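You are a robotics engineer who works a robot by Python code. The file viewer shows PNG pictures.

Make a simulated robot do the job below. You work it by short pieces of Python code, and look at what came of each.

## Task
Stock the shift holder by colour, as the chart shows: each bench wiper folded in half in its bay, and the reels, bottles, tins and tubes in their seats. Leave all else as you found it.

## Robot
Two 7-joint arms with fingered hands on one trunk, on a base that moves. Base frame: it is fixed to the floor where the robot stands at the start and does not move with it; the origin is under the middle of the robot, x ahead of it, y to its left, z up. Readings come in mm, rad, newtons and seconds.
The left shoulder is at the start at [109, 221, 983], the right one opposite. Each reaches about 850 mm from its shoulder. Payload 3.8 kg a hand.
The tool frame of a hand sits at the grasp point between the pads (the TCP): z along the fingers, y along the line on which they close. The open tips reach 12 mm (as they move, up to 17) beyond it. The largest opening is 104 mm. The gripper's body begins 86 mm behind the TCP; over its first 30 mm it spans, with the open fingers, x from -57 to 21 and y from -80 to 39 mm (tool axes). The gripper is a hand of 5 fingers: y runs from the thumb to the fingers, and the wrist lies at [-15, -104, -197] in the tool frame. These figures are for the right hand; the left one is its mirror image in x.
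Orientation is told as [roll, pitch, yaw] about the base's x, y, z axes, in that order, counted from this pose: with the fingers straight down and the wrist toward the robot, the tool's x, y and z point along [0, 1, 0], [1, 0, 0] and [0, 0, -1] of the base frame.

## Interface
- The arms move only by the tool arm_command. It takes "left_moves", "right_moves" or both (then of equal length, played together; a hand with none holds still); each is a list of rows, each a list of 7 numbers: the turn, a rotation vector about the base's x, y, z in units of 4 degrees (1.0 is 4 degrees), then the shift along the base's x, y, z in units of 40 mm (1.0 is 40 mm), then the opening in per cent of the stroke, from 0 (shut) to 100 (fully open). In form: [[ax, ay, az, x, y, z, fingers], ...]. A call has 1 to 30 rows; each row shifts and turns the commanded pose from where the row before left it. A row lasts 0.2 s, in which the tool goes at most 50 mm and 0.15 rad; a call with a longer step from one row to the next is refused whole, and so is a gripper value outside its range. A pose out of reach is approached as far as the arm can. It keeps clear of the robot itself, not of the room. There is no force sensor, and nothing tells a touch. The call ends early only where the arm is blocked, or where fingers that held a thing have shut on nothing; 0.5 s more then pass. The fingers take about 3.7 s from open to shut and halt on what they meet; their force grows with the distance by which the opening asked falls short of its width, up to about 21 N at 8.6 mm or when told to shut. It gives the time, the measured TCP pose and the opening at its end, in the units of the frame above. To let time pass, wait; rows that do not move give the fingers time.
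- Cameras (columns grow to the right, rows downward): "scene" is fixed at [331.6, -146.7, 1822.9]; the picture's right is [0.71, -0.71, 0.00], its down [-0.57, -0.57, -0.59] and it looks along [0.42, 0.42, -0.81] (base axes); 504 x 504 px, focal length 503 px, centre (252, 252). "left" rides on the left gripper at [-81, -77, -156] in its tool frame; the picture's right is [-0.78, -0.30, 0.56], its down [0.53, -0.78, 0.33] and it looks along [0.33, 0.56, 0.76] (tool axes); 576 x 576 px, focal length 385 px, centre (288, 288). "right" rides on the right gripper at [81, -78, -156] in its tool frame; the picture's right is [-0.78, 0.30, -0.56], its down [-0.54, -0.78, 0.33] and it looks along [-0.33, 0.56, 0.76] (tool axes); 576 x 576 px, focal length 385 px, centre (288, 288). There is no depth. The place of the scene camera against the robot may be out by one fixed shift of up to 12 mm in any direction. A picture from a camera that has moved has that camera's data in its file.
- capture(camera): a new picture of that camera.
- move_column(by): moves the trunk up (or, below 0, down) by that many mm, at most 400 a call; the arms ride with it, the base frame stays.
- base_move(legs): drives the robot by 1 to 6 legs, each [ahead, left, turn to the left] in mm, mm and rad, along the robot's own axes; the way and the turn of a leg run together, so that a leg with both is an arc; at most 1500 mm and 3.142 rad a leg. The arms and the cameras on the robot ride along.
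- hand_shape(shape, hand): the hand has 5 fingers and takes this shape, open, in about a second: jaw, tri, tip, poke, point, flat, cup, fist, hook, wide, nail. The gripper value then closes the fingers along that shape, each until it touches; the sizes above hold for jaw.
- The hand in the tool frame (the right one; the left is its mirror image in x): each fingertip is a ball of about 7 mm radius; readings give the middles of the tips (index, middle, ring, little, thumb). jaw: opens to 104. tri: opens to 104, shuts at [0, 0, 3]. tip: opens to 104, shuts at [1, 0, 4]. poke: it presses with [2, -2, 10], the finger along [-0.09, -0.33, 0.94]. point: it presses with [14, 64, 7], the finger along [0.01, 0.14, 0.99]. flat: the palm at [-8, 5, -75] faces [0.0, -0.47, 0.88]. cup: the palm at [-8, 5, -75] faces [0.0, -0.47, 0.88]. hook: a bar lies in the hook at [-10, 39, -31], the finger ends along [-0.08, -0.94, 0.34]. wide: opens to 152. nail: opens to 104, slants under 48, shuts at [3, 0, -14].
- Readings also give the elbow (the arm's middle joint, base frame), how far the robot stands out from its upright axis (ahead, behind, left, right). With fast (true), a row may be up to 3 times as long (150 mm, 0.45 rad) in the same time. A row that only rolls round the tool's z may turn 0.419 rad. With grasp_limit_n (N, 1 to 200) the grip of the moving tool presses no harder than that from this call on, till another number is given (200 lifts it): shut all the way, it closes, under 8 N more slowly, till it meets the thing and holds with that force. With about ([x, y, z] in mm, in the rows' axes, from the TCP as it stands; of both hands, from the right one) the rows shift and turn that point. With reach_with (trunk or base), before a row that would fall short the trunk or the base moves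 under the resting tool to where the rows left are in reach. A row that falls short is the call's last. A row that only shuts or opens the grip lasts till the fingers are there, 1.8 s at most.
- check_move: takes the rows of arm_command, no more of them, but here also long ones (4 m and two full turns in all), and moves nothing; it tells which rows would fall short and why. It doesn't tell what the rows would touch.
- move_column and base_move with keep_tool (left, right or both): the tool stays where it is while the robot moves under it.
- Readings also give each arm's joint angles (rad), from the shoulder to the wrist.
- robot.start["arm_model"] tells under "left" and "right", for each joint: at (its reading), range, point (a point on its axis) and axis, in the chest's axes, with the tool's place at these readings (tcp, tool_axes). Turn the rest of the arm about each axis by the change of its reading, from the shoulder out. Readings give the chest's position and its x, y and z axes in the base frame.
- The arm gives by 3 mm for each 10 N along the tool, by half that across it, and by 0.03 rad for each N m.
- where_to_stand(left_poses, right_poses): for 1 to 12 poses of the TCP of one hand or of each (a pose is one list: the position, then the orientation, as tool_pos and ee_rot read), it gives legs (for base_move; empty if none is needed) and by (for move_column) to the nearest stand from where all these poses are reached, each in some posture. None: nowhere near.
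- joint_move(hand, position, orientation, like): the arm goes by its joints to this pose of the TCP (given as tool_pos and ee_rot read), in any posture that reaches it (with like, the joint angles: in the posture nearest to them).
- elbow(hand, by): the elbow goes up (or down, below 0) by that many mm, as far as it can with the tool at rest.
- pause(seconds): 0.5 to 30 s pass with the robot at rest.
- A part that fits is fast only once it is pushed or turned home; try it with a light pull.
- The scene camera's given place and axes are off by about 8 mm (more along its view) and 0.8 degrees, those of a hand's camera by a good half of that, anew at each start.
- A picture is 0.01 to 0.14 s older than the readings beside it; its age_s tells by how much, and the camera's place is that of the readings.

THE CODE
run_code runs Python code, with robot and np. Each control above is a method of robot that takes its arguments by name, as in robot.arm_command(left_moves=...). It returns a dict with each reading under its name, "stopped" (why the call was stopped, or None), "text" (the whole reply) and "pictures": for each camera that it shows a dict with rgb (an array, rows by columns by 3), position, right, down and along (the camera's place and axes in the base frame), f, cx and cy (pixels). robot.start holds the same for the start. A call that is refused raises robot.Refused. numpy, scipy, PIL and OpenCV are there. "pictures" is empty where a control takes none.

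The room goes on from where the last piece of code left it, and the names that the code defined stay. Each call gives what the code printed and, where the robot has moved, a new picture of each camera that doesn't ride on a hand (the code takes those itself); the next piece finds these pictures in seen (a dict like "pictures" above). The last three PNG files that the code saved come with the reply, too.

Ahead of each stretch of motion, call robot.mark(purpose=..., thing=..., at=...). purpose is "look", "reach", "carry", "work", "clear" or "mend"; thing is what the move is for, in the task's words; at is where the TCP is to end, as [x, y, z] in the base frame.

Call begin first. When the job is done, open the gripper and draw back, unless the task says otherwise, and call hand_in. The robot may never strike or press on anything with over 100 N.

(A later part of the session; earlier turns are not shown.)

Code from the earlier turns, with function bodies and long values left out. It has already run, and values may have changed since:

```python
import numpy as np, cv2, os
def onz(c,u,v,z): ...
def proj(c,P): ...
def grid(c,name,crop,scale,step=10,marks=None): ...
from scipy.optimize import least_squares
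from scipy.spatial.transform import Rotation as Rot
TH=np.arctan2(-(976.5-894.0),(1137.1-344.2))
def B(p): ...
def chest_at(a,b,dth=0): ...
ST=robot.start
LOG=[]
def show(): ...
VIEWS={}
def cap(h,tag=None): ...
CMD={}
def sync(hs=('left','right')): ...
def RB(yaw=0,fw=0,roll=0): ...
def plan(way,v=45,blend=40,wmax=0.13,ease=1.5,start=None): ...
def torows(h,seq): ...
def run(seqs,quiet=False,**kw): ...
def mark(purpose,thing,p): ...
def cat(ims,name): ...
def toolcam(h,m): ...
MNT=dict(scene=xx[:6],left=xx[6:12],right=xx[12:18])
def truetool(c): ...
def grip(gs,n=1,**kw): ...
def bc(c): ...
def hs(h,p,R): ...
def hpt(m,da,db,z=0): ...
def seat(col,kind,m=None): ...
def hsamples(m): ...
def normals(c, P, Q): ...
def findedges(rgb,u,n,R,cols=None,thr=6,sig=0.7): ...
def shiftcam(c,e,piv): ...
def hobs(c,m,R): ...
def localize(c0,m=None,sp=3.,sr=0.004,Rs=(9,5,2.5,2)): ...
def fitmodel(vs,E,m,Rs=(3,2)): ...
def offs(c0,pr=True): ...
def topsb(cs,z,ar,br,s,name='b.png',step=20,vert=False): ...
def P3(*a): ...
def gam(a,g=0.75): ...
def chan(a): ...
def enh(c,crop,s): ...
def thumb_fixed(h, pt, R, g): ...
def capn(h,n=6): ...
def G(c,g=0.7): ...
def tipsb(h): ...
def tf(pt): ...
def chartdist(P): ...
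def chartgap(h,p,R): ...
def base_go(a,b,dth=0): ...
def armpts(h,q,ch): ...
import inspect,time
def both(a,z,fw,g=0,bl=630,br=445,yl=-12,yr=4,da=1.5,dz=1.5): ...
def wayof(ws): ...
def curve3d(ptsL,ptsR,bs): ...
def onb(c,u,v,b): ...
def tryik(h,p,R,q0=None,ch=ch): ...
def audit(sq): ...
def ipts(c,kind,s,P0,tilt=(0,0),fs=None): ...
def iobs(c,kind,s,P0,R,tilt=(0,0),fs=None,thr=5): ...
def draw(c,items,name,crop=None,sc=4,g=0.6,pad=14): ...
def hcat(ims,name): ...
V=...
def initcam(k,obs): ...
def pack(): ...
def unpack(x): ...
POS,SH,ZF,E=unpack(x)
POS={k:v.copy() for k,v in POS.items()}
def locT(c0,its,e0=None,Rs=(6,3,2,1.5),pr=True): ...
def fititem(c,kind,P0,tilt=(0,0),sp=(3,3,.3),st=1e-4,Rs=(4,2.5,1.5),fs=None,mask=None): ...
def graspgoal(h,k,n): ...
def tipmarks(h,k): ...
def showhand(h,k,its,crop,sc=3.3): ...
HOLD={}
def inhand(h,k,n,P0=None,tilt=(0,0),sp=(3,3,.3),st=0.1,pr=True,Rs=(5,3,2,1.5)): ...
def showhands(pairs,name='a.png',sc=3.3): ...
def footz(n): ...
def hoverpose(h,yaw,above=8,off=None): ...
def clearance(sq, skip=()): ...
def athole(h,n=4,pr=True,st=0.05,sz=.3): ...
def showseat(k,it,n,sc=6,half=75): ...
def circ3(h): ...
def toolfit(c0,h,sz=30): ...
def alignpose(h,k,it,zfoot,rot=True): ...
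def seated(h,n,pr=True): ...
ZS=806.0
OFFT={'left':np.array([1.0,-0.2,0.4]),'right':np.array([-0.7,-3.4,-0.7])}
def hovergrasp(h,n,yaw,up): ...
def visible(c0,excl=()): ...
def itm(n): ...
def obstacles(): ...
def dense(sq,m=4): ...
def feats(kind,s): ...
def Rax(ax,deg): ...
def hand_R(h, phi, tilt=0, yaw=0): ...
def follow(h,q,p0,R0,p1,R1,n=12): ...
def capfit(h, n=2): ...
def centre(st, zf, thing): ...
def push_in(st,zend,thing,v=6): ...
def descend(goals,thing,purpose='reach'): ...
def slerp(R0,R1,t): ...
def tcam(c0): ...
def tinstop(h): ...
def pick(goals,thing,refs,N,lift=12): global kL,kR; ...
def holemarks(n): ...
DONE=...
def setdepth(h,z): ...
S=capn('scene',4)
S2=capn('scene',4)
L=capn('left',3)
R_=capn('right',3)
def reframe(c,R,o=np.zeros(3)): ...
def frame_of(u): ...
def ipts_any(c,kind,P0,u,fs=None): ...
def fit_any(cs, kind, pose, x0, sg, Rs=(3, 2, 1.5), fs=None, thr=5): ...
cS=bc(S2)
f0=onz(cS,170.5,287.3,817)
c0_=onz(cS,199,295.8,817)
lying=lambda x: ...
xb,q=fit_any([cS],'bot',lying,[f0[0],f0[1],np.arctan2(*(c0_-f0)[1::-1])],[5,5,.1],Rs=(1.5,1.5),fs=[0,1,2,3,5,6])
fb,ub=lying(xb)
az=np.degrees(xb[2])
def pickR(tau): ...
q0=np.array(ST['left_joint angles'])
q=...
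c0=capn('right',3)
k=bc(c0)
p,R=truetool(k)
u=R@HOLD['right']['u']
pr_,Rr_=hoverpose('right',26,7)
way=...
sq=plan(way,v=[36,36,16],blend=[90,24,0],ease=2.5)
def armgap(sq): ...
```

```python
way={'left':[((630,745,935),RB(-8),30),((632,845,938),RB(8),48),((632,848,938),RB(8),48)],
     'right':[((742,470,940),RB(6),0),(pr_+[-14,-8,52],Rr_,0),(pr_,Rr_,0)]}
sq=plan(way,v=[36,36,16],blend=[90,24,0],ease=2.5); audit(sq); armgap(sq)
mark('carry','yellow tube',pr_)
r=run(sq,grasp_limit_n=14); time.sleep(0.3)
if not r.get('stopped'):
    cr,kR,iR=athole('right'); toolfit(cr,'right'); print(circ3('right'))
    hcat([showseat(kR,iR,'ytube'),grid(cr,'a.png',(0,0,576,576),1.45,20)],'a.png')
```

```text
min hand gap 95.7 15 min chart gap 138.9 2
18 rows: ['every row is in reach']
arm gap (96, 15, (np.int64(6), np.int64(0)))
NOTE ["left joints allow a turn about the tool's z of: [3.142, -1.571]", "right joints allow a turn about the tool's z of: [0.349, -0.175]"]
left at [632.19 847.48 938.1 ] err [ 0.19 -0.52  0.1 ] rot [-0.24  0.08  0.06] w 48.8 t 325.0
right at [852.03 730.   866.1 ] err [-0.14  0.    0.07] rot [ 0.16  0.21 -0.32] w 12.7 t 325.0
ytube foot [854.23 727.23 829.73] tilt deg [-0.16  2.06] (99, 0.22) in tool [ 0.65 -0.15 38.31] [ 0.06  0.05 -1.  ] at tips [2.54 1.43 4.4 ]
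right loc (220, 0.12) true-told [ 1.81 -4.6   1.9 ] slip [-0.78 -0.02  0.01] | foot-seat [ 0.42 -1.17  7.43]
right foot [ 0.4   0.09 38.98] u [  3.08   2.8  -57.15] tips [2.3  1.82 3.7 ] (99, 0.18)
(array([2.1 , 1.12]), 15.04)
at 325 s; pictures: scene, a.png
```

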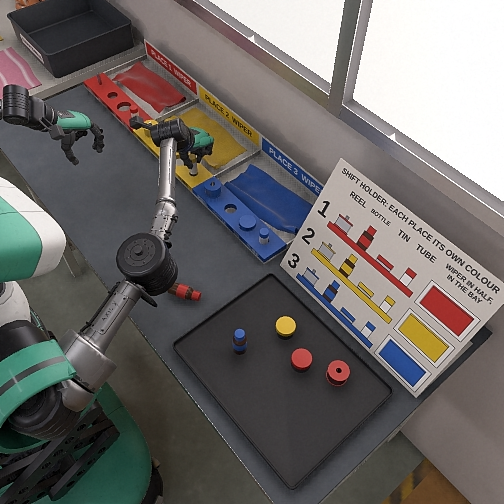

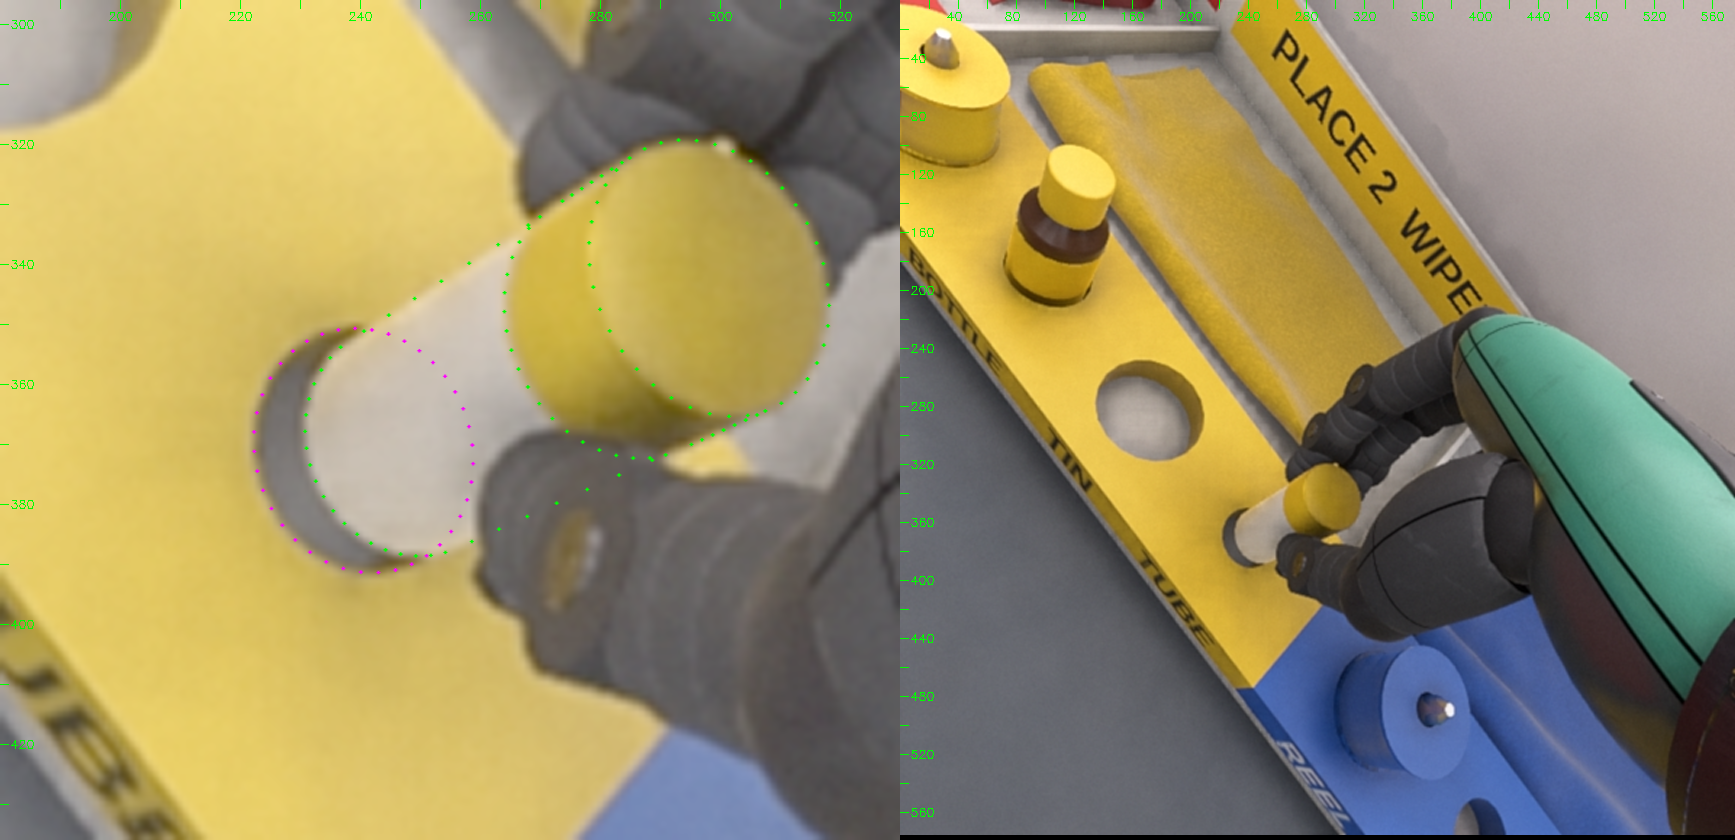

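```python
def finish(st,zend,thing,gopen,v=6,tol=2.5):
    if not all(np.linalg.norm((it[2]-seat(HOLD[h]['n'][0],HOLD[h]['n'][1:]))[:2])<1.5 for h,(k,it) in st.items()): print('NOT CENTRED'); return
    push_in(st,zend,thing,v)
    ds=[capfit(h)[0] for h in st]
    if max(np.abs(d).max() for d in ds)>tol: print('NOT RELEASED'); return
    mark('clear',thing,CMD[list(st)[0]][0]); grip(gopen,1); ims=[]
    for h in st:
        n=HOLD.pop(h)['n']; DONE.add(n); c0,k,it=seated(h,n); ims.append(showseat(k,it,n,5,90))
    hcat(ims,'b.png')
st=centre({'right':(kR,iR)},824.6,'yellow tube')
hcat([showseat(*st['right'],'ytube')],'a.png')
finish(st,{'right':ZS+0.3},'yellow tube',{'right':38})
```

```text
right foot-seat [ 0.14 -1.09  7.92]
NOTE ["right joints allow a turn about the tool's z of: [0.524, -0.175]"]
ytube foot [854.43 727.99 823.58] tilt deg [-0.16  0.47] (100, 0.19) in tool [ 0.36 -0.27 38.32] [ 0.06  0.05 -1.  ] at tips [2.26 1.37 4.42]
right loc (214, 0.11) true-told [ 1.85 -4.54  1.91] slip [-0.29 -0.11  0.01] | foot-seat [ 0.62 -0.4   1.28]
right foot-seat [ 0.34 -0.34  1.77]
NOTE ["right joints allow a turn about the tool's z of: [0.524, -0.175]"]
right at [852.27 729.62 843.9 ] err [ 0.48 -0.44  1.36] rot [-0.27 -0.04 -0.03] w 11.6 t 327.4
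right top moved in tool [-0.42  0.11  0.71] (70, 0.24)
NOTE ["right joints allow a turn about the tool's z of: [0.524, -0.175]"]
right at [852.06 729.7  842.6 ] err [ 0.27 -0.37  0.06] rot [-0.17  0.01  0.03] w 39.0 t 329.1
ytube foot-seat [0.79 0.05 1.75] tilt [ 0.27 -0.29] (71, 0.18) (202, 0.15)
at 329 s; pictures: scene, a.png, b.png
```

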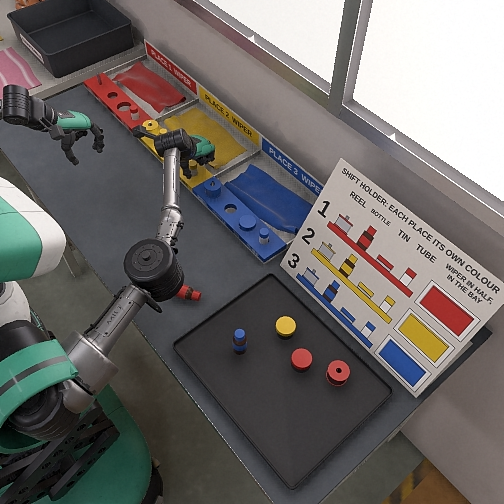

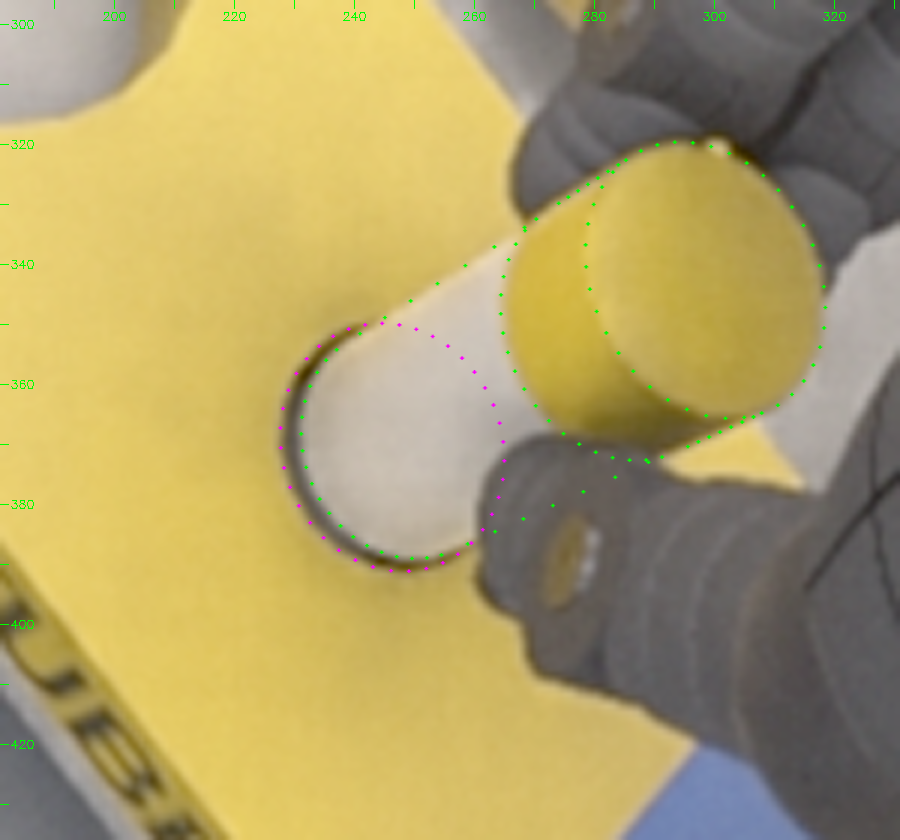

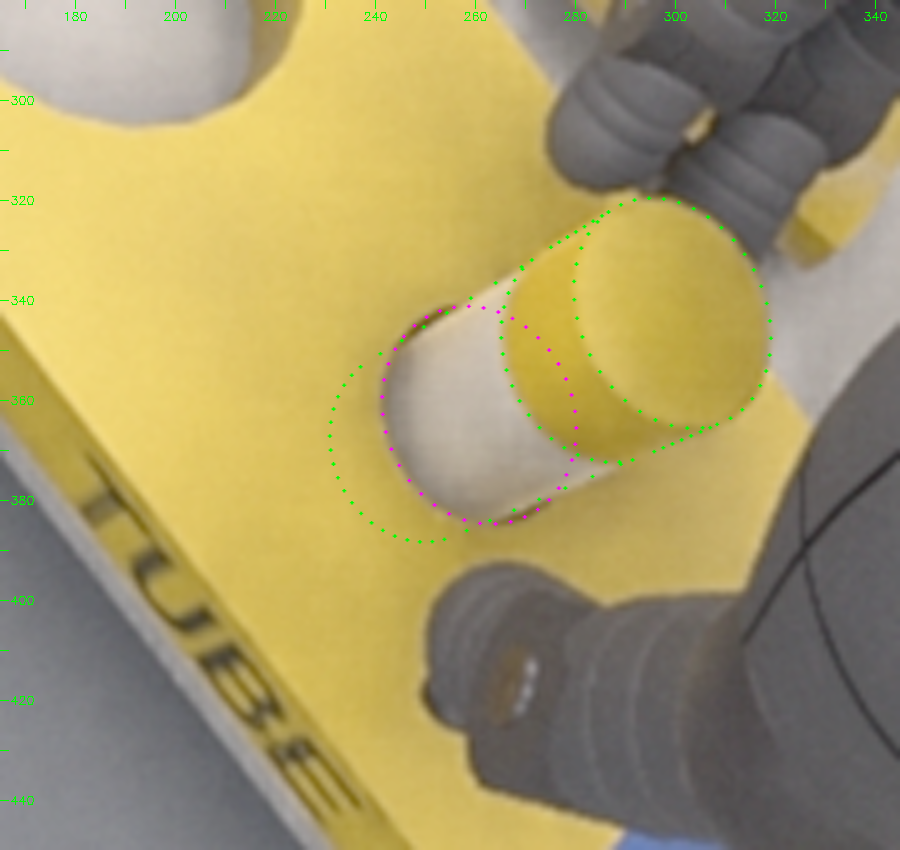

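```python
RP=RB(az+90,4,23); gp=fb+ub*35+[0,0,-1]-RP@[0,0.3,3.7]-np.array([1,0.5,0.3]); print(gp)
l0,R0l,_=CMD['left']; r0=CMD['right'][0]
way={'right':[(r0+[0,0,68],None,44),((745,420,935),RB(3),48),((680,140,945),RB(-18),48),((675,125,945),RB(-20),48)],
     'left':[(l0+[0,-6,0],slerp(R0l,RP,0.03),48),((625,690,930),slerp(R0l,RP,0.45),48),(gp+[0,12,85],RP,48),(gp+[0,0,48],RP,48)]}
sq=plan(way,v=[25,46,42,16],blend=[24,100,20,0]); audit(sq); armgap(sq); clearance(dense(sq),skip=('ytube','rbot'))
t={'left':[sq['left'][i] for i in range(2,len(sq['left']),3)]+[sq['left'][-1],(gp+[-4,-4,-3],RP,48)]}; t['right']=[sq['right'][i] for i in range(2,len(sq['left']),3)]+[sq['right'][-1]]*2
print(robot.check_move(**{h+'_moves':torows(h,s) for h,s in t.items()})['text'].split('\n')[0])
a,r=hs('left',gp,RP); print(np.c_[a,r].round())
```

```text
[618.58 439.44 819.28]
min hand gap 52.6 13 min chart gap 138.0 10
20 rows: ['every row is in reach']
arm gap (53, 13, (np.int64(0), np.int64(0)))
clearance {'right': (35.2, 'bpin', 0), 'left': (125.2, 'bbot', 79)}
every row is in reach
[[610. 281. 929.  22.]
 [600. 300. 944.  12.]
 [591. 322. 954.  12.]
 [548. 331. 999.  50.]
 [571. 365. 958.  42.]
 [605. 402. 924.  36.]
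 [632. 429. 904.  33.]
 [604. 413. 863.  16.]
 [645. 443. 853.  16.]]
at 329 s; pictures: scene
```

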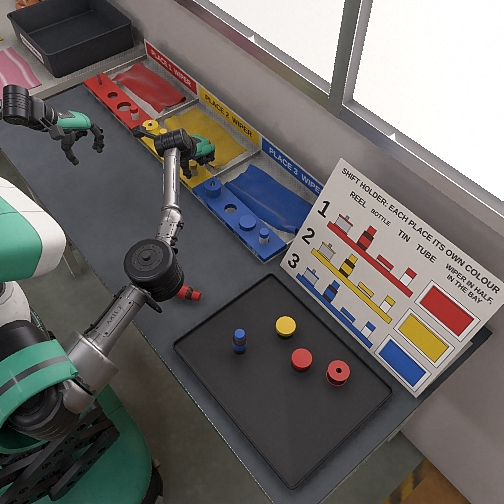

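```python
mark('mend','red bottle',gp+[0,0,48])
r=run(sq); time.sleep(0.3); show()
L=capn('left',3); R_=capn('right',3)
kL,e,q=localize(L); pL,RL=truetool(kL); print(e[:3],np.degrees(e[3:]),q,pL-B(L['tp']))
k0=bc(L)
hcat([grid(G(L,.7),'a.png',(0,0,576,576),1.4,20),grid(G(L,.7),'a.png',(230,280,430,480),4.5,10,proj(kL,ipts_any(kL,'bot',*lying(xb))[0]))],'a.png')
grid(G(R_,.7),'b.png',(0,0,576,576),1.4,20);
```

```text
NOTE ["left joints allow a turn about the tool's z of: [3.142, -0.175]", "right joints allow a turn about the tool's z of: [1.745, -0.524]"]
right at [675.06 124.33 945.4 ] err [ 0.06 -0.67  0.4 ] rot [ 0.16 -0.06  0.16] w 48.3 t 333.6
left at [618.74 439.49 867.5 ] err [0.16 0.05 0.22] rot [ 0.17 -0.11 -0.13] w 49.0 t 333.6
t 333.6 base [163.26 546.13] 0.15
left [618.74 439.49 867.5 ] [23.09 -4.18 29.55] w 49.0 q [ 2.43 -0.3  -1.78  1.36  1.63 -2.    1.88] el [ 513.  649. 1104.]
right [675.06 124.33 945.4 ] [  0.17   0.   -19.84] w 48.3 q [ 2.49  1.56 -1.63  2.01 -1.8   1.55 -2.39] el [301.  28. 997.]
[ 0.61 -0.87  0.35] [-0.44  0.57 -0.02] (258, 0.09) [-0.31  1.68 -1.05]
at 334 s; pictures: scene, a.png, b.png
```

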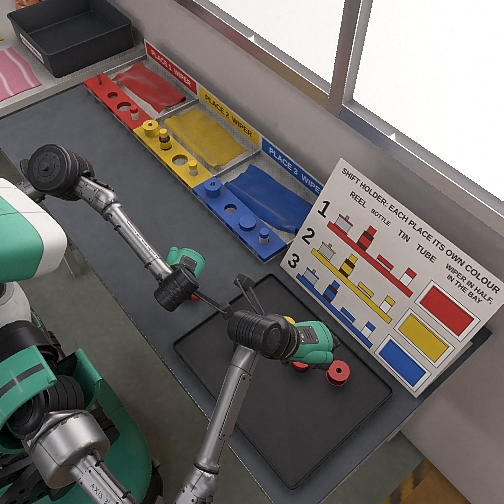

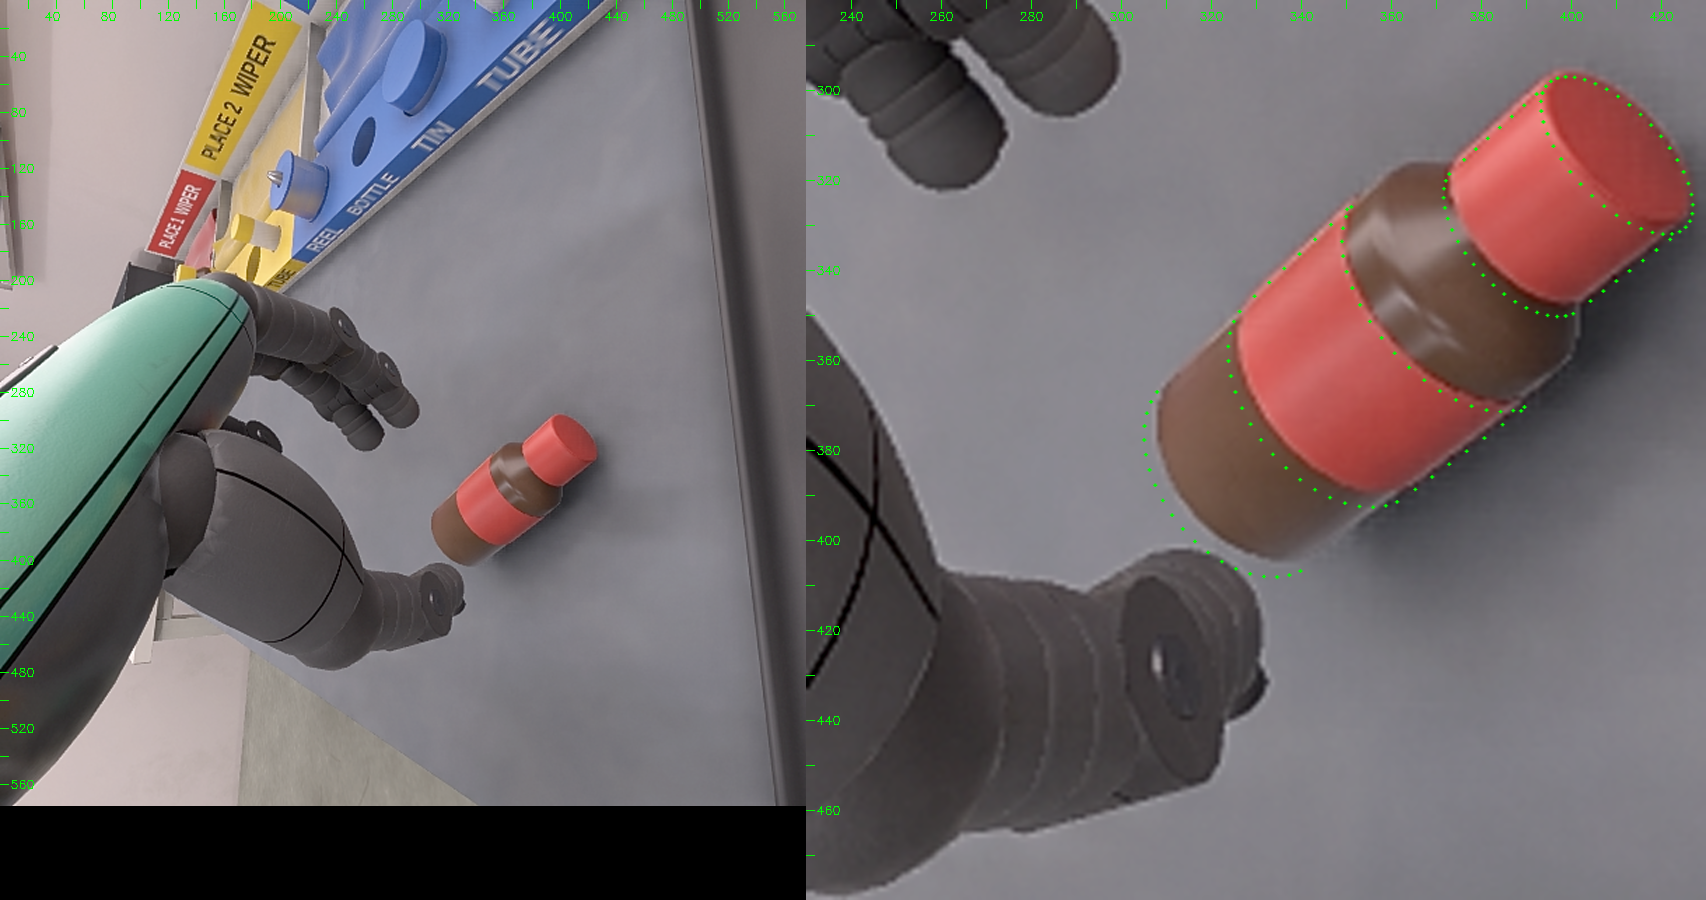

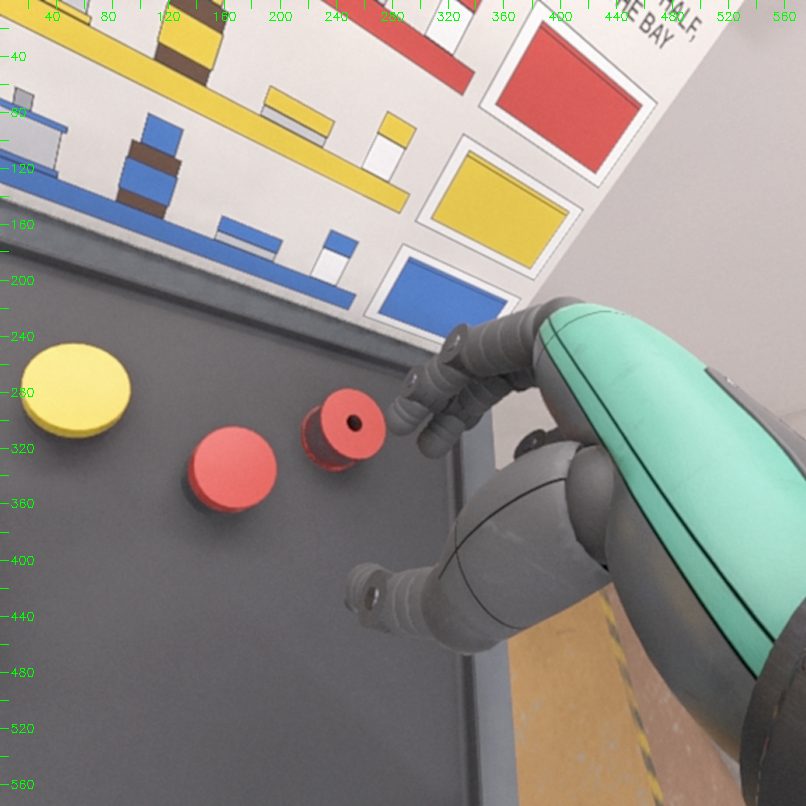

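```python
lying4=lambda x:(np.array([x[0],x[1],x[3]]),np.array([np.cos(x[2]),np.sin(x[2]),0]))
def bottle_now(c0):
    k,e,q=localize(c0); p,R=truetool(k)
    x,qq=fit_any([k],'bot',lying4,np.r_[xb[:3],817.2],[5,5,.1,30],Rs=(5,3,2,1.5)); print('free z',x,np.degrees(x[2]),qq)
    x,qq=fit_any([k],'bot',lying4,np.r_[x[:3],817.2],[5,5,.1,1.],Rs=(3,2,1.5)); print('tied z',x,np.degrees(x[2]),qq,'loc',q,p-B(c0['tp']))
    f,u=lying4(x); want=f+u*35+[0,0,-1]-R@[0,0.3,3.7]; print('move',want-p,'axis in tool',R.T@u); return k,x,want-p
kL,x4,d=bottle_now(L); xb=x4[:3]
l0=CMD['left'][0]
sq=plan({'left':[(l0+d*[1,1,.5],None,46),(l0+d,None,40)]},v=[18,12],blend=8); audit(sq)
mark('mend','red bottle',l0+d)
r=run(sq); time.sleep(0.3)
L=capn('left',3); kL,x4,d=bottle_now(L); print(tipmarks('left',kL))
hcat([grid(G(L,.7),'a.png',(200,240,420,460),4.2,10,proj(kL,ipts_any(kL,'bot',*lying4(x4))[0]))],'a.png')
```

```text
free z [603.55 474.5   -1.05 813.32] -60.09368797758531 (131, 0.29)
tied z [603.65 475.07  -1.05 813.01] -60.002367802054984 (133, 0.32) loc (258, 0.09) [-0.31  1.68 -1.05]
move [  3.     2.07 -51.05] axis in tool [-0.92  0.   -0.39]
min hand gap 75.4 0 min chart gap 198.0 0
6 rows: ['every row is in reach']
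NOTE ["left joints allow a turn about the tool's z of: [3.316, -0.175]"]
left at [621.6 441.  817.4] err [ 0.02 -0.52  1.18] rot [ 0.01 -0.07 -0.26] w 41.8 t 335.2
free z [602.85 475.01  -1.05 814.1 ] -59.99695343563637 (117, 0.42)
tied z [603.59 473.94  -1.07 816.09] -61.154945025302865 (94, 0.45) loc (244, 0.1) [-0.65  2.1  -1.  ]
move [-0.2  -1.32  2.08] axis in tool [-0.92 -0.01 -0.39]
[[648.8  451.44 810.21]
 [639.19 464.36 817.76]
 [595.4  430.   811.94]]
at 335 s; pictures: scene, a.png
```

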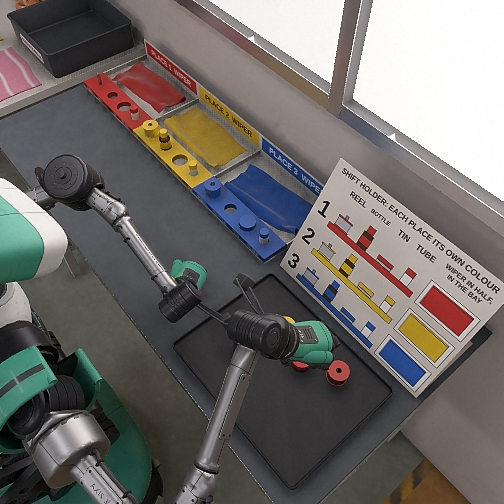

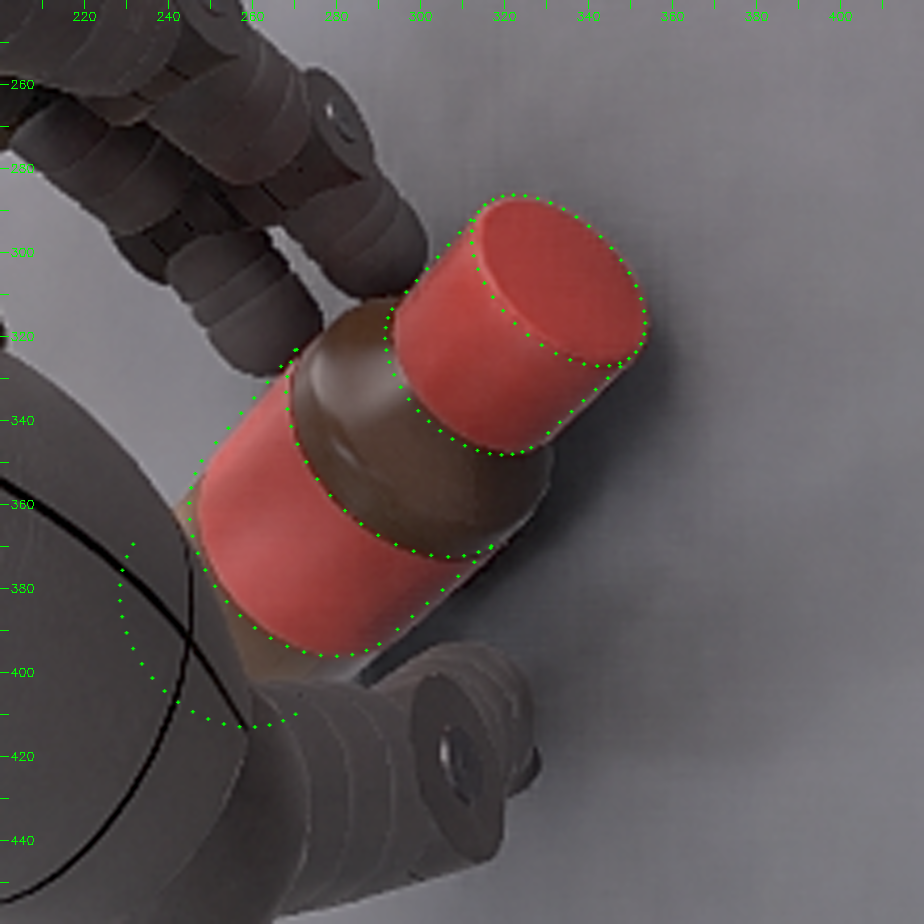

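```python
VIEWS['LB']=L; VIEWS['RY']=cr
kA=shiftcam(V['L'][0],E['L'],V['L'][2]); kB=localize(cr)[0]; kC=kL
keys=['h','rc','zc','rl','z1','z2']; SHb0=dict(SH['bot']); sy=seat('y','bot')
def views(x):
    up=np.array([0,0,1.])
    return [(kA,np.r_[x[6:8],x[10]],up,None),(kA,np.r_[x[8:10],x[10]],up,None),(kB,x[11:14],up,[0,1,3,5,6]),(kC,)+lying4(x[14:18])+([0,1,2,3,5,6],)]
x=np.r_[[SHb0[k] for k in keys],569.5,309,551.3,253.5,804,sy[0],sy[1],806,602.85,475.01,np.radians(-60),814.1]; x0=x.copy()
sg=np.r_[[2]*6,2,2,2,2,.5,.7,.7,.4,5,5,.1,5]
for Rr in (3,2,1.5):
    SH['bot'].update(dict(zip(keys,x[:6]))); ob=[]
    for c,f0,u0,fs in views(x):
        P,T,tag=ipts_any(c,'bot',f0,u0,fs); u=proj(c,P); t=proj(c,P+T*.1)-u; t/=np.linalg.norm(t,axis=1)[:,None]; n=np.c_[-t[:,1],t[:,0]]
        e,good=findedges(c['rgb'],u,n,Rr,None,5); ob.append((np.where(good)[0],e,n))
    def f(x):
        SH['bot'].update(dict(zip(keys,x[:6])))
        return np.concatenate([((proj(c,ipts_any(c,'bot',f0,u0,fs)[0][i])-e[i])*n[i]).sum(1)/.5 for (c,f0,u0,fs),(i,e,n) in zip(views(x),ob)]+[3*(x-x0)/sg])
    s=least_squares(f,x,loss='cauchy',x_scale=np.minimum(sg,1)); x=s.x
SH['bot'].update(dict(zip(keys,x[:6]))); print(dict(zip(keys,x[:6].round(2))),x[6:11],x[11:14]-[sy[0],sy[1],806],x[14:],np.degrees(x[16]),np.median(abs(s.fun))*.5)
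vv=views(x)
hcat([grid(G(kC,.7),'a.png',(220,270,370,420),6,10,proj(kC,ipts_any(kC,'bot',*vv[3][1:])[0])),grid(G(kB,.7),'a.png',(55,85,175,225),6.4,10,proj(kB,ipts_any(kB,'bot',*vv[2][1:])[0]))],'a.png')
SHb1=dict(SH['bot']); xb4=x[14:18].copy()
```

```text
{'h': np.float64(72.97), 'rc': np.float64(10.36), 'zc': np.float64(56.86), 'rl': np.float64(15.35), 'z1': np.float64(20.94), 'z2': np.float64(43.63)} [569.41 309.03 551.28 253.52 804.08] [ 0.32  0.28 -0.03] [602.58 473.99  -1.05 814.95] -59.950382259823186 0.22112435010801282
at 335 s; pictures: a.png
```

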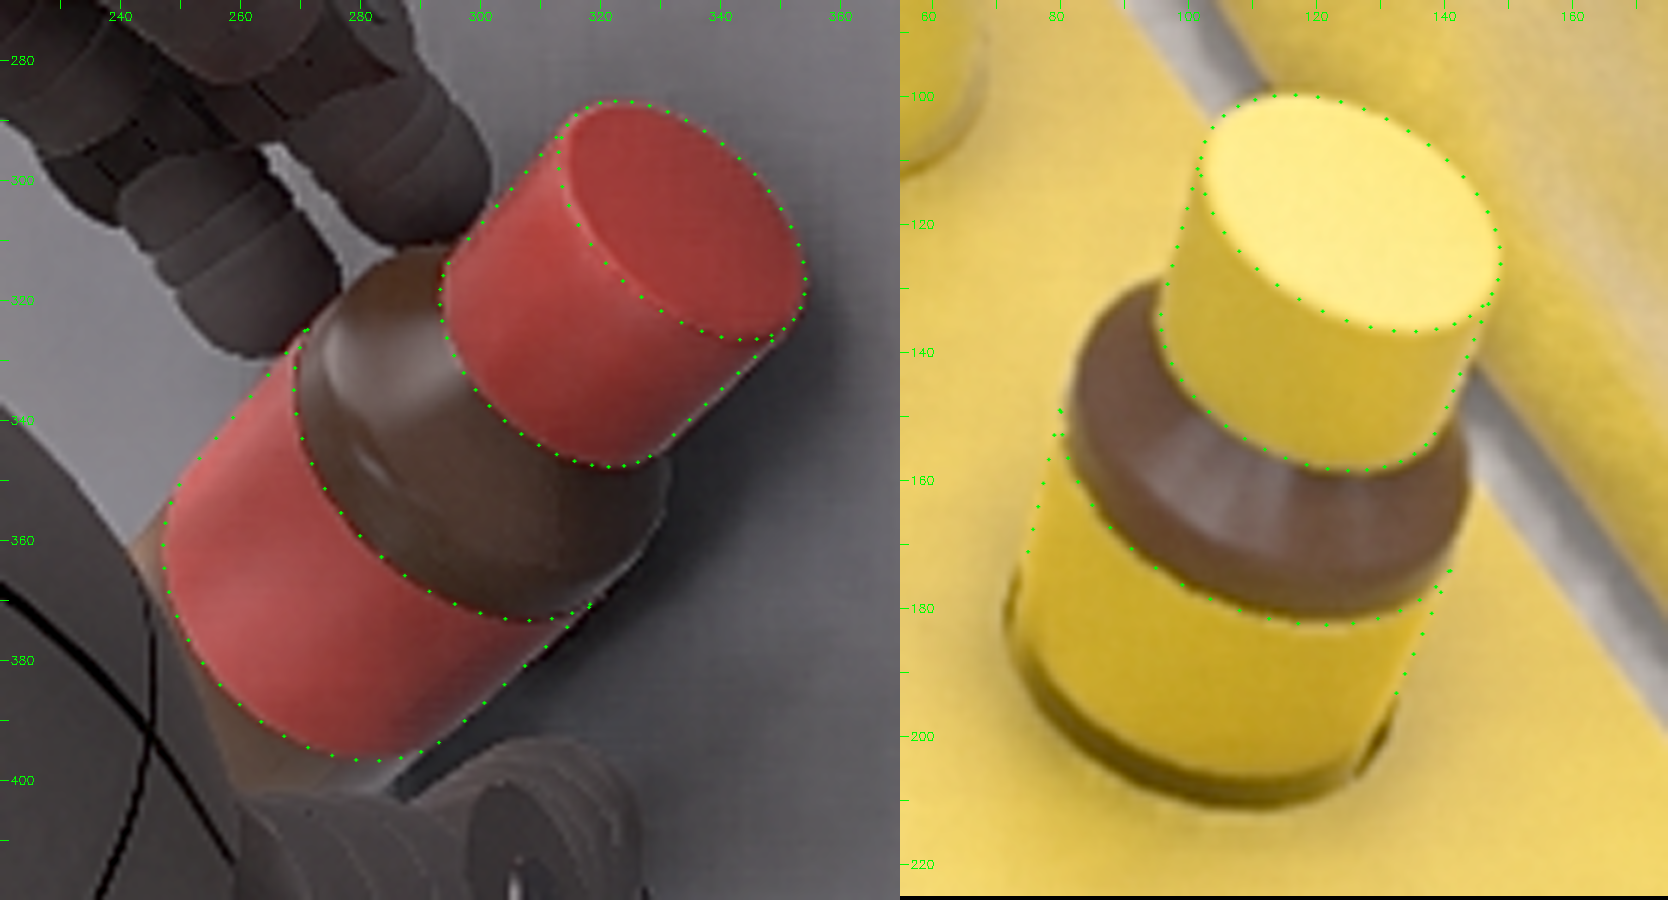

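```python
CMD['left'][0]=CMD['left'][0].copy()
run({'left':[(CMD['left'][0]+[0,0,1.0],CMD['left'][1],34)]},quiet=True,grasp_limit_n=15)
grip({'left':0},1); grip({'left':0},1); print(ST['left_fingertips'])
def heldfit(c0,sgs=(10,10,10,.1,.1),fs=(0,1,2,3,5,6),pr=True):
    # bottle's pose in the tool frame, any direction
    h=c0['cam']; k=dict(c0); tc=toolcam(h,MNT[h])
    for key in('position','right','down','along'): k[key]=np.array(tc[key])
    H=HOLD[h]; F=frame_of(H['u']); M=H['P']+45*H['u']
    def pose(x):
        u=F@np.r_[x[3:],1]; u/=np.linalg.norm(u); return x[:3]-45*u,u
    x,q=fit_any([k],'bot',pose,np.r_[M,0,0],sgs,Rs=(4,2.5,1.5,1.5),fs=list(fs)); P,u=pose(x)
    if pr: print('foot in tool',P,'u',u,'at 35',P+35*u,'moved',P-H['P'],q)
    return P,u,k
L=capn('left',3); kL,e,q=localize(L); pL,RL=truetool(kL); f,u=lying4(xb4)
HOLD['left']=dict(n='rbot',P=RL.T@(f-pL),u=RL.T@u)
P,u,k=heldfit(L); HOLD['left'].update(P=P,u=u); im0=grid(G(k,.7),'a.png',(210,260,380,430),5,10,proj(k,ipts_any(k,'bot',P,u)[0]))
r=run(plan({'left':[(CMD['left'][0]+[0,0,14],None,0)]},v=6,ease=1)); print(ST['left_fingertips'])
L=capn('left',3); P,u,k=heldfit(L); HOLD['left'].update(P=P,u=u)
hcat([im0,grid(G(k,.7),'a.png',(210,260,380,430),5,10,proj(k,ipts_any(k,'bot',P,u)[0]))],'a.png')
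```

```text
NOTE ["left joints allow a turn about the tool's z of: [3.316, -0.175]"]
NOTE ["left joints allow a turn about the tool's z of: [3.316, -0.175]"]
left at [621.46 441.38 817.4 ] err [-0.12 -0.13  0.18] rot [ 0.04 -0.12 -0.14] w 26.2 t 337.4
NOTE ["left joints allow a turn about the tool's z of: [3.316, -0.175]"]
left at [621.46 441.38 817.4 ] err [-0.12 -0.13  0.18] rot [ 0.09 -0.09 -0.25] w 26.2 t 337.7
[[-8.4, 19.3, 3.8], [8.6, 18.3, 3.9], [23.9, -5.6, -64.3], [36.0, -6.4, -68.5], [-1.0, -20.8, 3.1]]
foot in tool [32.05 -6.95 12.74] u [-0.92  0.11 -0.37] at 35 [-0.26 -2.96 -0.11] moved [ 0.01 -6.09 -2.47] (107, 0.24)
NOTE ["left joints allow a turn about the tool's z of: [3.142, -0.175]"]
left at [621.8  441.02 831.3 ] err [ 0.22 -0.5   0.08] rot [ 0.14 -0.06 -0.13] w 26.2 t 339.0
[[-8.4, 19.3, 3.8], [8.6, 18.3, 3.9], [24.5, -5.1, -65.1], [37.2, -6.2, -70.6], [0.2, -21.0, 2.4]]
foot in tool [32.64 -5.35 14.02] u [-0.92  0.09 -0.38] at 35 [ 0.4  -2.19  0.76] moved [0.59 1.61 1.27] (113, 0.3)
at 339 s; pictures: scene, a.png
```

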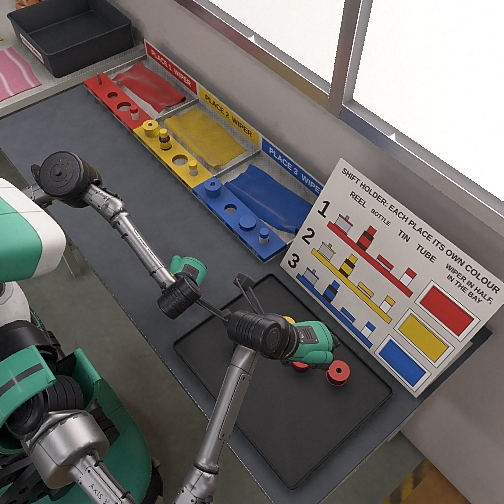

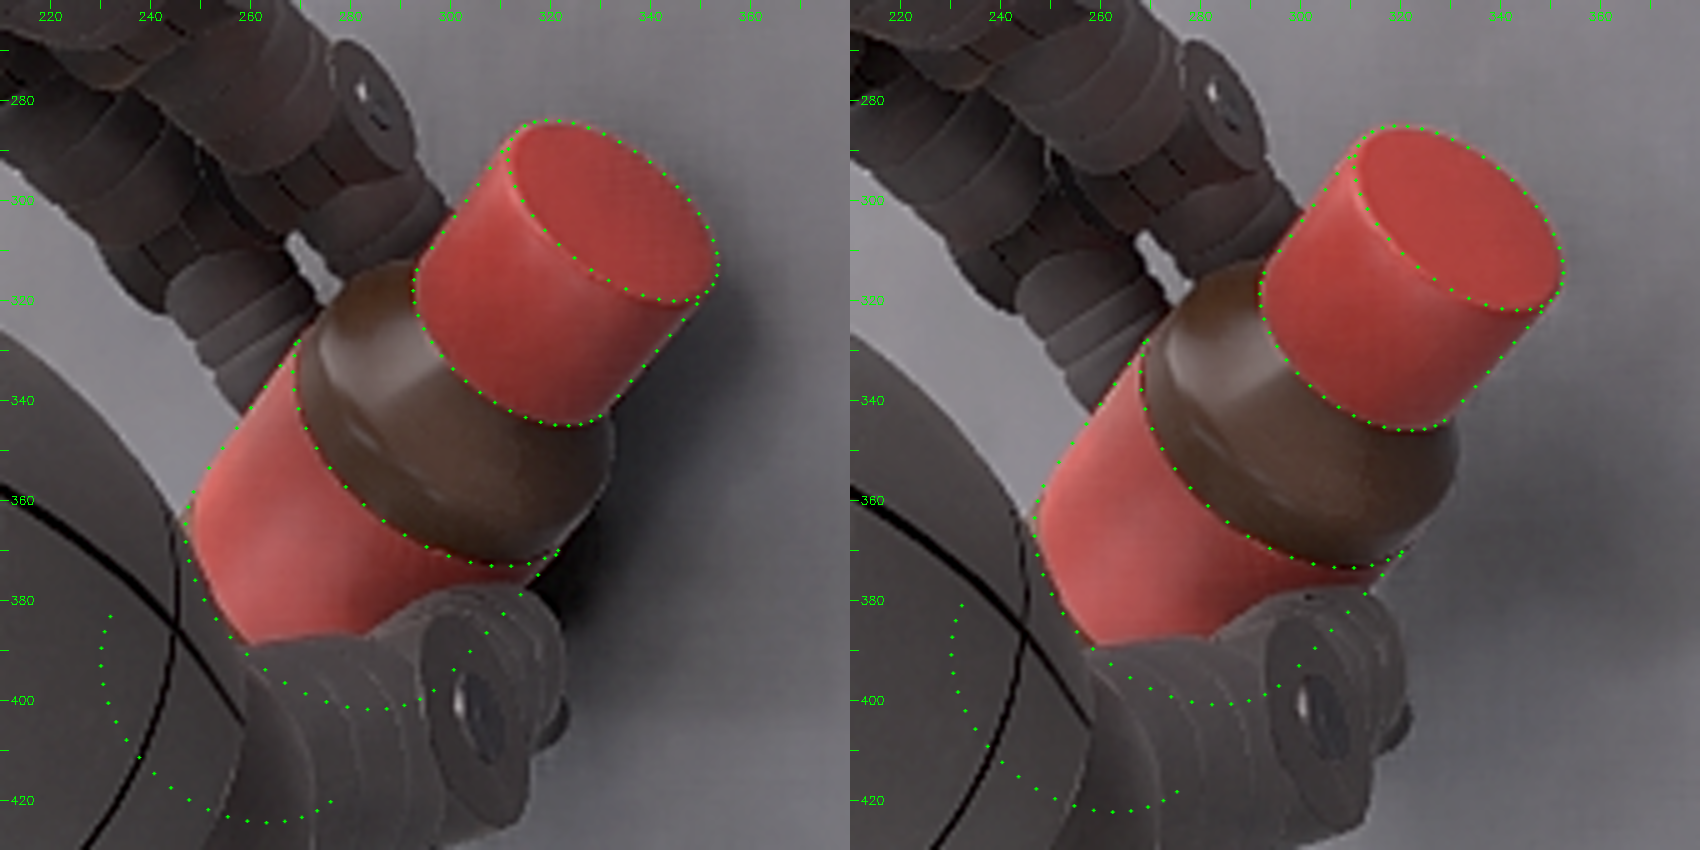

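```python
def heldfit2(c0,y35=-1.0,pr=True,fs=(0,1,2,3,5,6)):
    h=c0['cam']; k=dict(c0); tc=toolcam(h,MNT[h])
    for key in('position','right','down','along'): k[key]=np.array(tc[key])
    H=HOLD[h]; F=frame_of(H['u']); M=H['P']+35*H['u']; M=k['position']+(M-k['position'])*(y35-k['position'][1])/(M[1]-k['position'][1])
    def pose(x):
        u=F@np.r_[x[3:],1]; u/=np.linalg.norm(u); return x[:3]-35*u,u
    x,q=fit_any([k],'bot',pose,np.r_[M,0,0],(10,.05,10,.1,.1),Rs=(4,2.5,1.5,1.5),fs=list(fs)); P,u=pose(x)
    if pr: print('foot in tool',P,'u',u,'at 35',P+35*u,'moved',P-H['P'],q)
    return P,u,k
P,u,k=heldfit2(L); HOLD['left'].update(P=P,u=u)
def upright(psi):
    R=CMD['left'][1]; w=R@HOLD['left']['u']; ax=np.cross(w,[0,0,1]); R=Rot.from_rotvec(ax/np.linalg.norm(ax)*np.arccos(w[2])).as_matrix()@R
    z=R[:,2]; return Rax([0,0,1],psi-np.degrees(np.arctan2(z[1],z[0])))@R
RU=upright(12); s_=seat('r','bot'); pl=s_+[0,0,8]-RU@HOLD['left']['P']-np.array([-3,3.5,-3]); print(pl,RU[:,2],RU[:,1])
OFFT['right']=np.array([-0.6,-3.0,0.0]); hr,Rr_=hovergrasp('right','bbot',-3,68)
l0,R0l,_=CMD['left']; r0,R0r,_=CMD['right']
way={'left':[(l0+[0,25,70],slerp(R0l,RU,0.03),0),((690,820,945),slerp(R0l,RU,0.55),0),(pl+[-22,-14,50],RU,0),(pl,RU,0)],
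     'right':[(r0,R0r,48),(r0+(hr-r0)*[.4,.4,0],slerp(R0r,Rr_,.4),48),(hr+[0,0,30],Rr_,48),(hr,Rr_,48)]}
sq=plan(way,v=[20,36,34,14],blend=[40,110,24,0],wmax=0.1,ease=2.5); print(len(sq['left'])); audit(sq); armgap(sq)
for h in sq:
    q=np.array(ST[h+'_joint angles']); lo=[]
    for p,R,g in sq[h]:
        q,e,el,mg=tryik(h,p,R,q); a,r=hs(h,p,R); lo.append((float(e),mg,int(el[2]),int((a[:,2]-r).min())))
    print(h,lo[::2],q)
t={h:[sq[h][i] for i in range(2,len(sq[h]),3)]+[sq[h][-1],(sq[h][-1][0]+[3,3,-27],sq[h][-1][1],0)] for h in sq}
print(robot.check_move(**{h+'_moves':torows(h,s) for h,s in t.items()})['text'])
a,r=hs('left',pl-[0,0,24],RU); print(np.c_[a,r].round())
```

```text
foot in tool [33.03 -3.55 15.75] u [-0.92  0.07 -0.39] at 35 [ 0.85 -1.01  2.23] moved [0.39 1.8  1.73] (112, 0.3)
[ 856.15 1152.36  870.01] [ 0.9   0.19 -0.39] [-0.18  0.98  0.07]
30
min hand gap 85.7 2 min chart gap 198.0 0
30 rows: ['every row is in reach']
arm gap (86, 2, (np.int64(3), np.int64(0)))
left [(0.0, 0.02, 1082, 852), (0.0, 0.02, 1106, 882), (0.0, 0.02, 1137, 920), (0.0, 0.05, 1155, 934), (0.0, 0.08, 1161, 944), (0.0, 0.1, 1155, 952), (0.0, 0.13, 1133, 957), (0.0, 0.14, 1097, 957), (0.0, 0.17, 1056, 953), (0.0, 0.21, 1025, 946), (0.0, 0.25, 1009, 937), (0.0, 0.23, 1007, 923), (0.0, 0.17, 1014, 905), (0.0, 0.05, 1017, 878), (0.0, 0.02, 1008, 859)] [ 2.32  1.3  -2.22  1.53  0.28 -1.03  2.98]
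right [(0.0, 0.46, 998, 964), (0.0, 0.46, 998, 964), (0.0, 0.46, 998, 964), (0.0, 0.46, 998, 964), (0.0, 0.44, 998, 964), (0.0, 0.42, 998, 964), (0.0, 0.39, 999, 963), (0.0, 0.36, 1000, 963), (0.0, 0.33, 1001, 963), (0.0, 0.3, 1003, 963), (0.0, 0.27, 1005, 963), (0.0, 0.25, 1007, 962), (0.0, 0.22, 1010, 960), (0.0, 0.19, 1005, 945), (0.0, 0.17, 1001, 934)] [ 2.47  1.54 -1.65  2.35 -1.72  1.47 -2.28]
every row is in reach
left fingertips at the last pose, as now bent (base frame): [[978.0, 1079.0, 851.0], [973.0, 1079.0, 834.0], [905.0, 1050.0, 845.0], [896.0, 1049.0, 835.0], [977.0, 1039.0, 841.0]]
right fingertips at the last pose, as now bent (base frame): [[693.0, 199.0, 883.0], [690.0, 182.0, 883.0], [650.0, 171.0, 942.0], [647.0, 161.0, 949.0], [628.0, 200.0, 884.0]]
[[ 758. 1047.  976.   22.]
 [ 743. 1048.  955.   12.]
 [ 732. 1051.  932.   12.]
 [ 691. 1016.  901.   50.]
 [ 727. 1059.  885.   42.]
 [ 755. 1111.  873.   36.]
 [ 772. 1150.  866.   33.]
 [ 815. 1122.  864.   16.]
 [ 820. 1174.  861.   16.]]
at 339 s; pictures: scene
```

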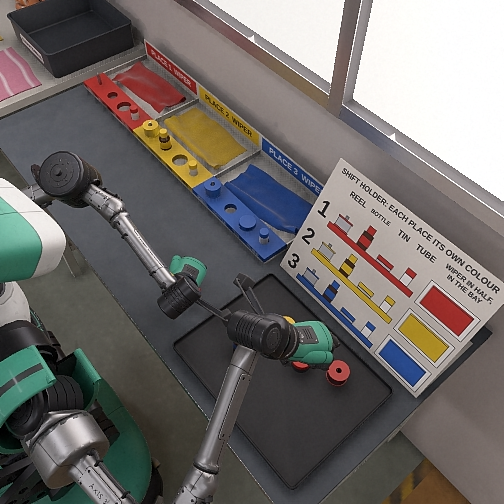

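```python
for psi in (-25,-12,0,12):
    RU=upright(psi); pl=s_+[0,0,8]-RU@HOLD['left']['P']-np.array([-3,3.5,-3])
    way={'left':[(l0+[0,25,70],slerp(R0l,RU,0.03),0),((690,820,945),slerp(R0l,RU,0.55),0),(pl+[-22,-14,50],RU,0),(pl-[0,0,24],RU,0)]}
    s1=plan(way,v=[20,36,34,14],blend=[40,110,24,0],wmax=0.1,ease=2.5)['left']; q=np.array(ST['left_joint angles']); m=[]
    for p,R,g in s1: q,e,el,mg=tryik('left',p,R,q); m.append(mg)
    print(psi,len(s1),q,el,m[10::3],(pl+RU@[15,-104,-197]).round())
```

```text
-25 32 [ 1.97  1.46 -1.87  1.29  0.53 -0.06  2.4 ] [ 332. 1055.  977.] [0.23, 0.1, 0.17, 0.38, 0.42, 0.39, 0.4, 0.6] [ 641. 1141.  925.]
-12 32 [ 2.35  1.45 -2.28  1.45  0.11 -0.42  2.93] [ 334. 1054.  990.] [0.18, 0.11, 0.14, 0.32, 0.37, 0.33, 0.25, 0.07] [ 649. 1092.  925.]
0 32 [ 2.3   1.39 -2.23  1.52  0.16 -0.74  2.98] [ 349. 1050.  994.] [0.14, 0.13, 0.14, 0.29, 0.33, 0.28, 0.1, 0.02] [ 666. 1050.  925.]
12 32 [ 2.04  1.31 -1.94  1.51  0.2  -1.03  2.98] [ 374. 1043.  984.] [0.1, 0.14, 0.17, 0.22, 0.24, 0.11, 0.02, 0.02] [ 691. 1012.  925.]
at 339 s; pictures: none, as the robot has not moved
```

```python
RU=upright(-2); pl=s_+[0,0,8]-RU@HOLD['left']['P']-np.array([-3,3.5,-3])
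way={'left':[(l0+[0,25,70],slerp(R0l,RU,0.03),0),((690,830,950),slerp(R0l,RU,0.55),0),(pl+[-8,-6,48],RU,0)],
     'right':[(r0,R0r,48),(r0+(hr-r0)*[.4,.4,0],slerp(R0r,Rr_,.4),48),(hr+[0,0,20],Rr_,48)]}
sq=plan(way,v=[20,36,34],blend=[40,110,0],wmax=0.1,ease=2.5); audit(sq); armgap(sq); clearance(dense({'right':sq['right']}))
mark('carry','red bottle',pl)
r=run(sq); time.sleep(0.3); show()
L=capn('left',3); P,u,k=heldfit2(L); print(ST['left_fingertips'])
hcat([grid(G(k,.7),'a.png',(210,260,380,430),5,10,proj(k,ipts_any(k,'bot',P,u)[0])),grid(L,'a.png',(0,0,576,576),1.45,20)],'a.png')
S=cap('scene'); grid(S,'c.png',(0,40,200,200),5);
```

```text
min hand gap 86.0 2 min chart gap 198.0 0
27 rows: ['every row is in reach']
arm gap (86, 2, (np.int64(3), np.int64(0)))
clearance {'right': (47.2, 'bbot', 107)}
NOTE ["left joints allow a turn about the tool's z of: [0.698, -2.269]", "right joints allow a turn about the tool's z of: [4.014, -0.524]"]
left at [ 849.05 1146.12  918.3 ] err [ 0.71 -0.67  0.29] rot [0.02 0.13 0.08] w 25.1 t 344.7
right at [634.34 259.64 933.6 ] err [ 0.74 -0.19 -0.05] rot [-0.22  0.13 -0.17] w 48.3 t 344.7
t 344.7 base [163.26 546.13] 0.15
left [ 849.05 1146.12  918.3 ] [-67.09  -4.18  86.33] w 25.1 q [ 2.31  1.48 -2.    1.58  0.37 -0.75  2.62] el [ 325. 1050.  990.]
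right [634.34 259.64 933.6 ] [-0.23  0.11 -3.17] w 48.3 q [ 2.46  1.49 -1.57  2.31 -1.68  1.52 -2.27] el [ 316.   31. 1008.]
foot in tool [33.49 -1.89 16.84] u [-0.92  0.03 -0.4 ] at 35 [ 1.41 -1.01  2.88] moved [0.46 1.66 1.09] (117, 0.32)
[[-8.6, 17.2, 2.8], [8.6, 18.3, 3.9], [24.8, -5.1, -65.8], [37.2, -6.2, -70.6], [1.6, -20.7, 2.8]]
at 345 s; pictures: scene, a.png, c.png
```

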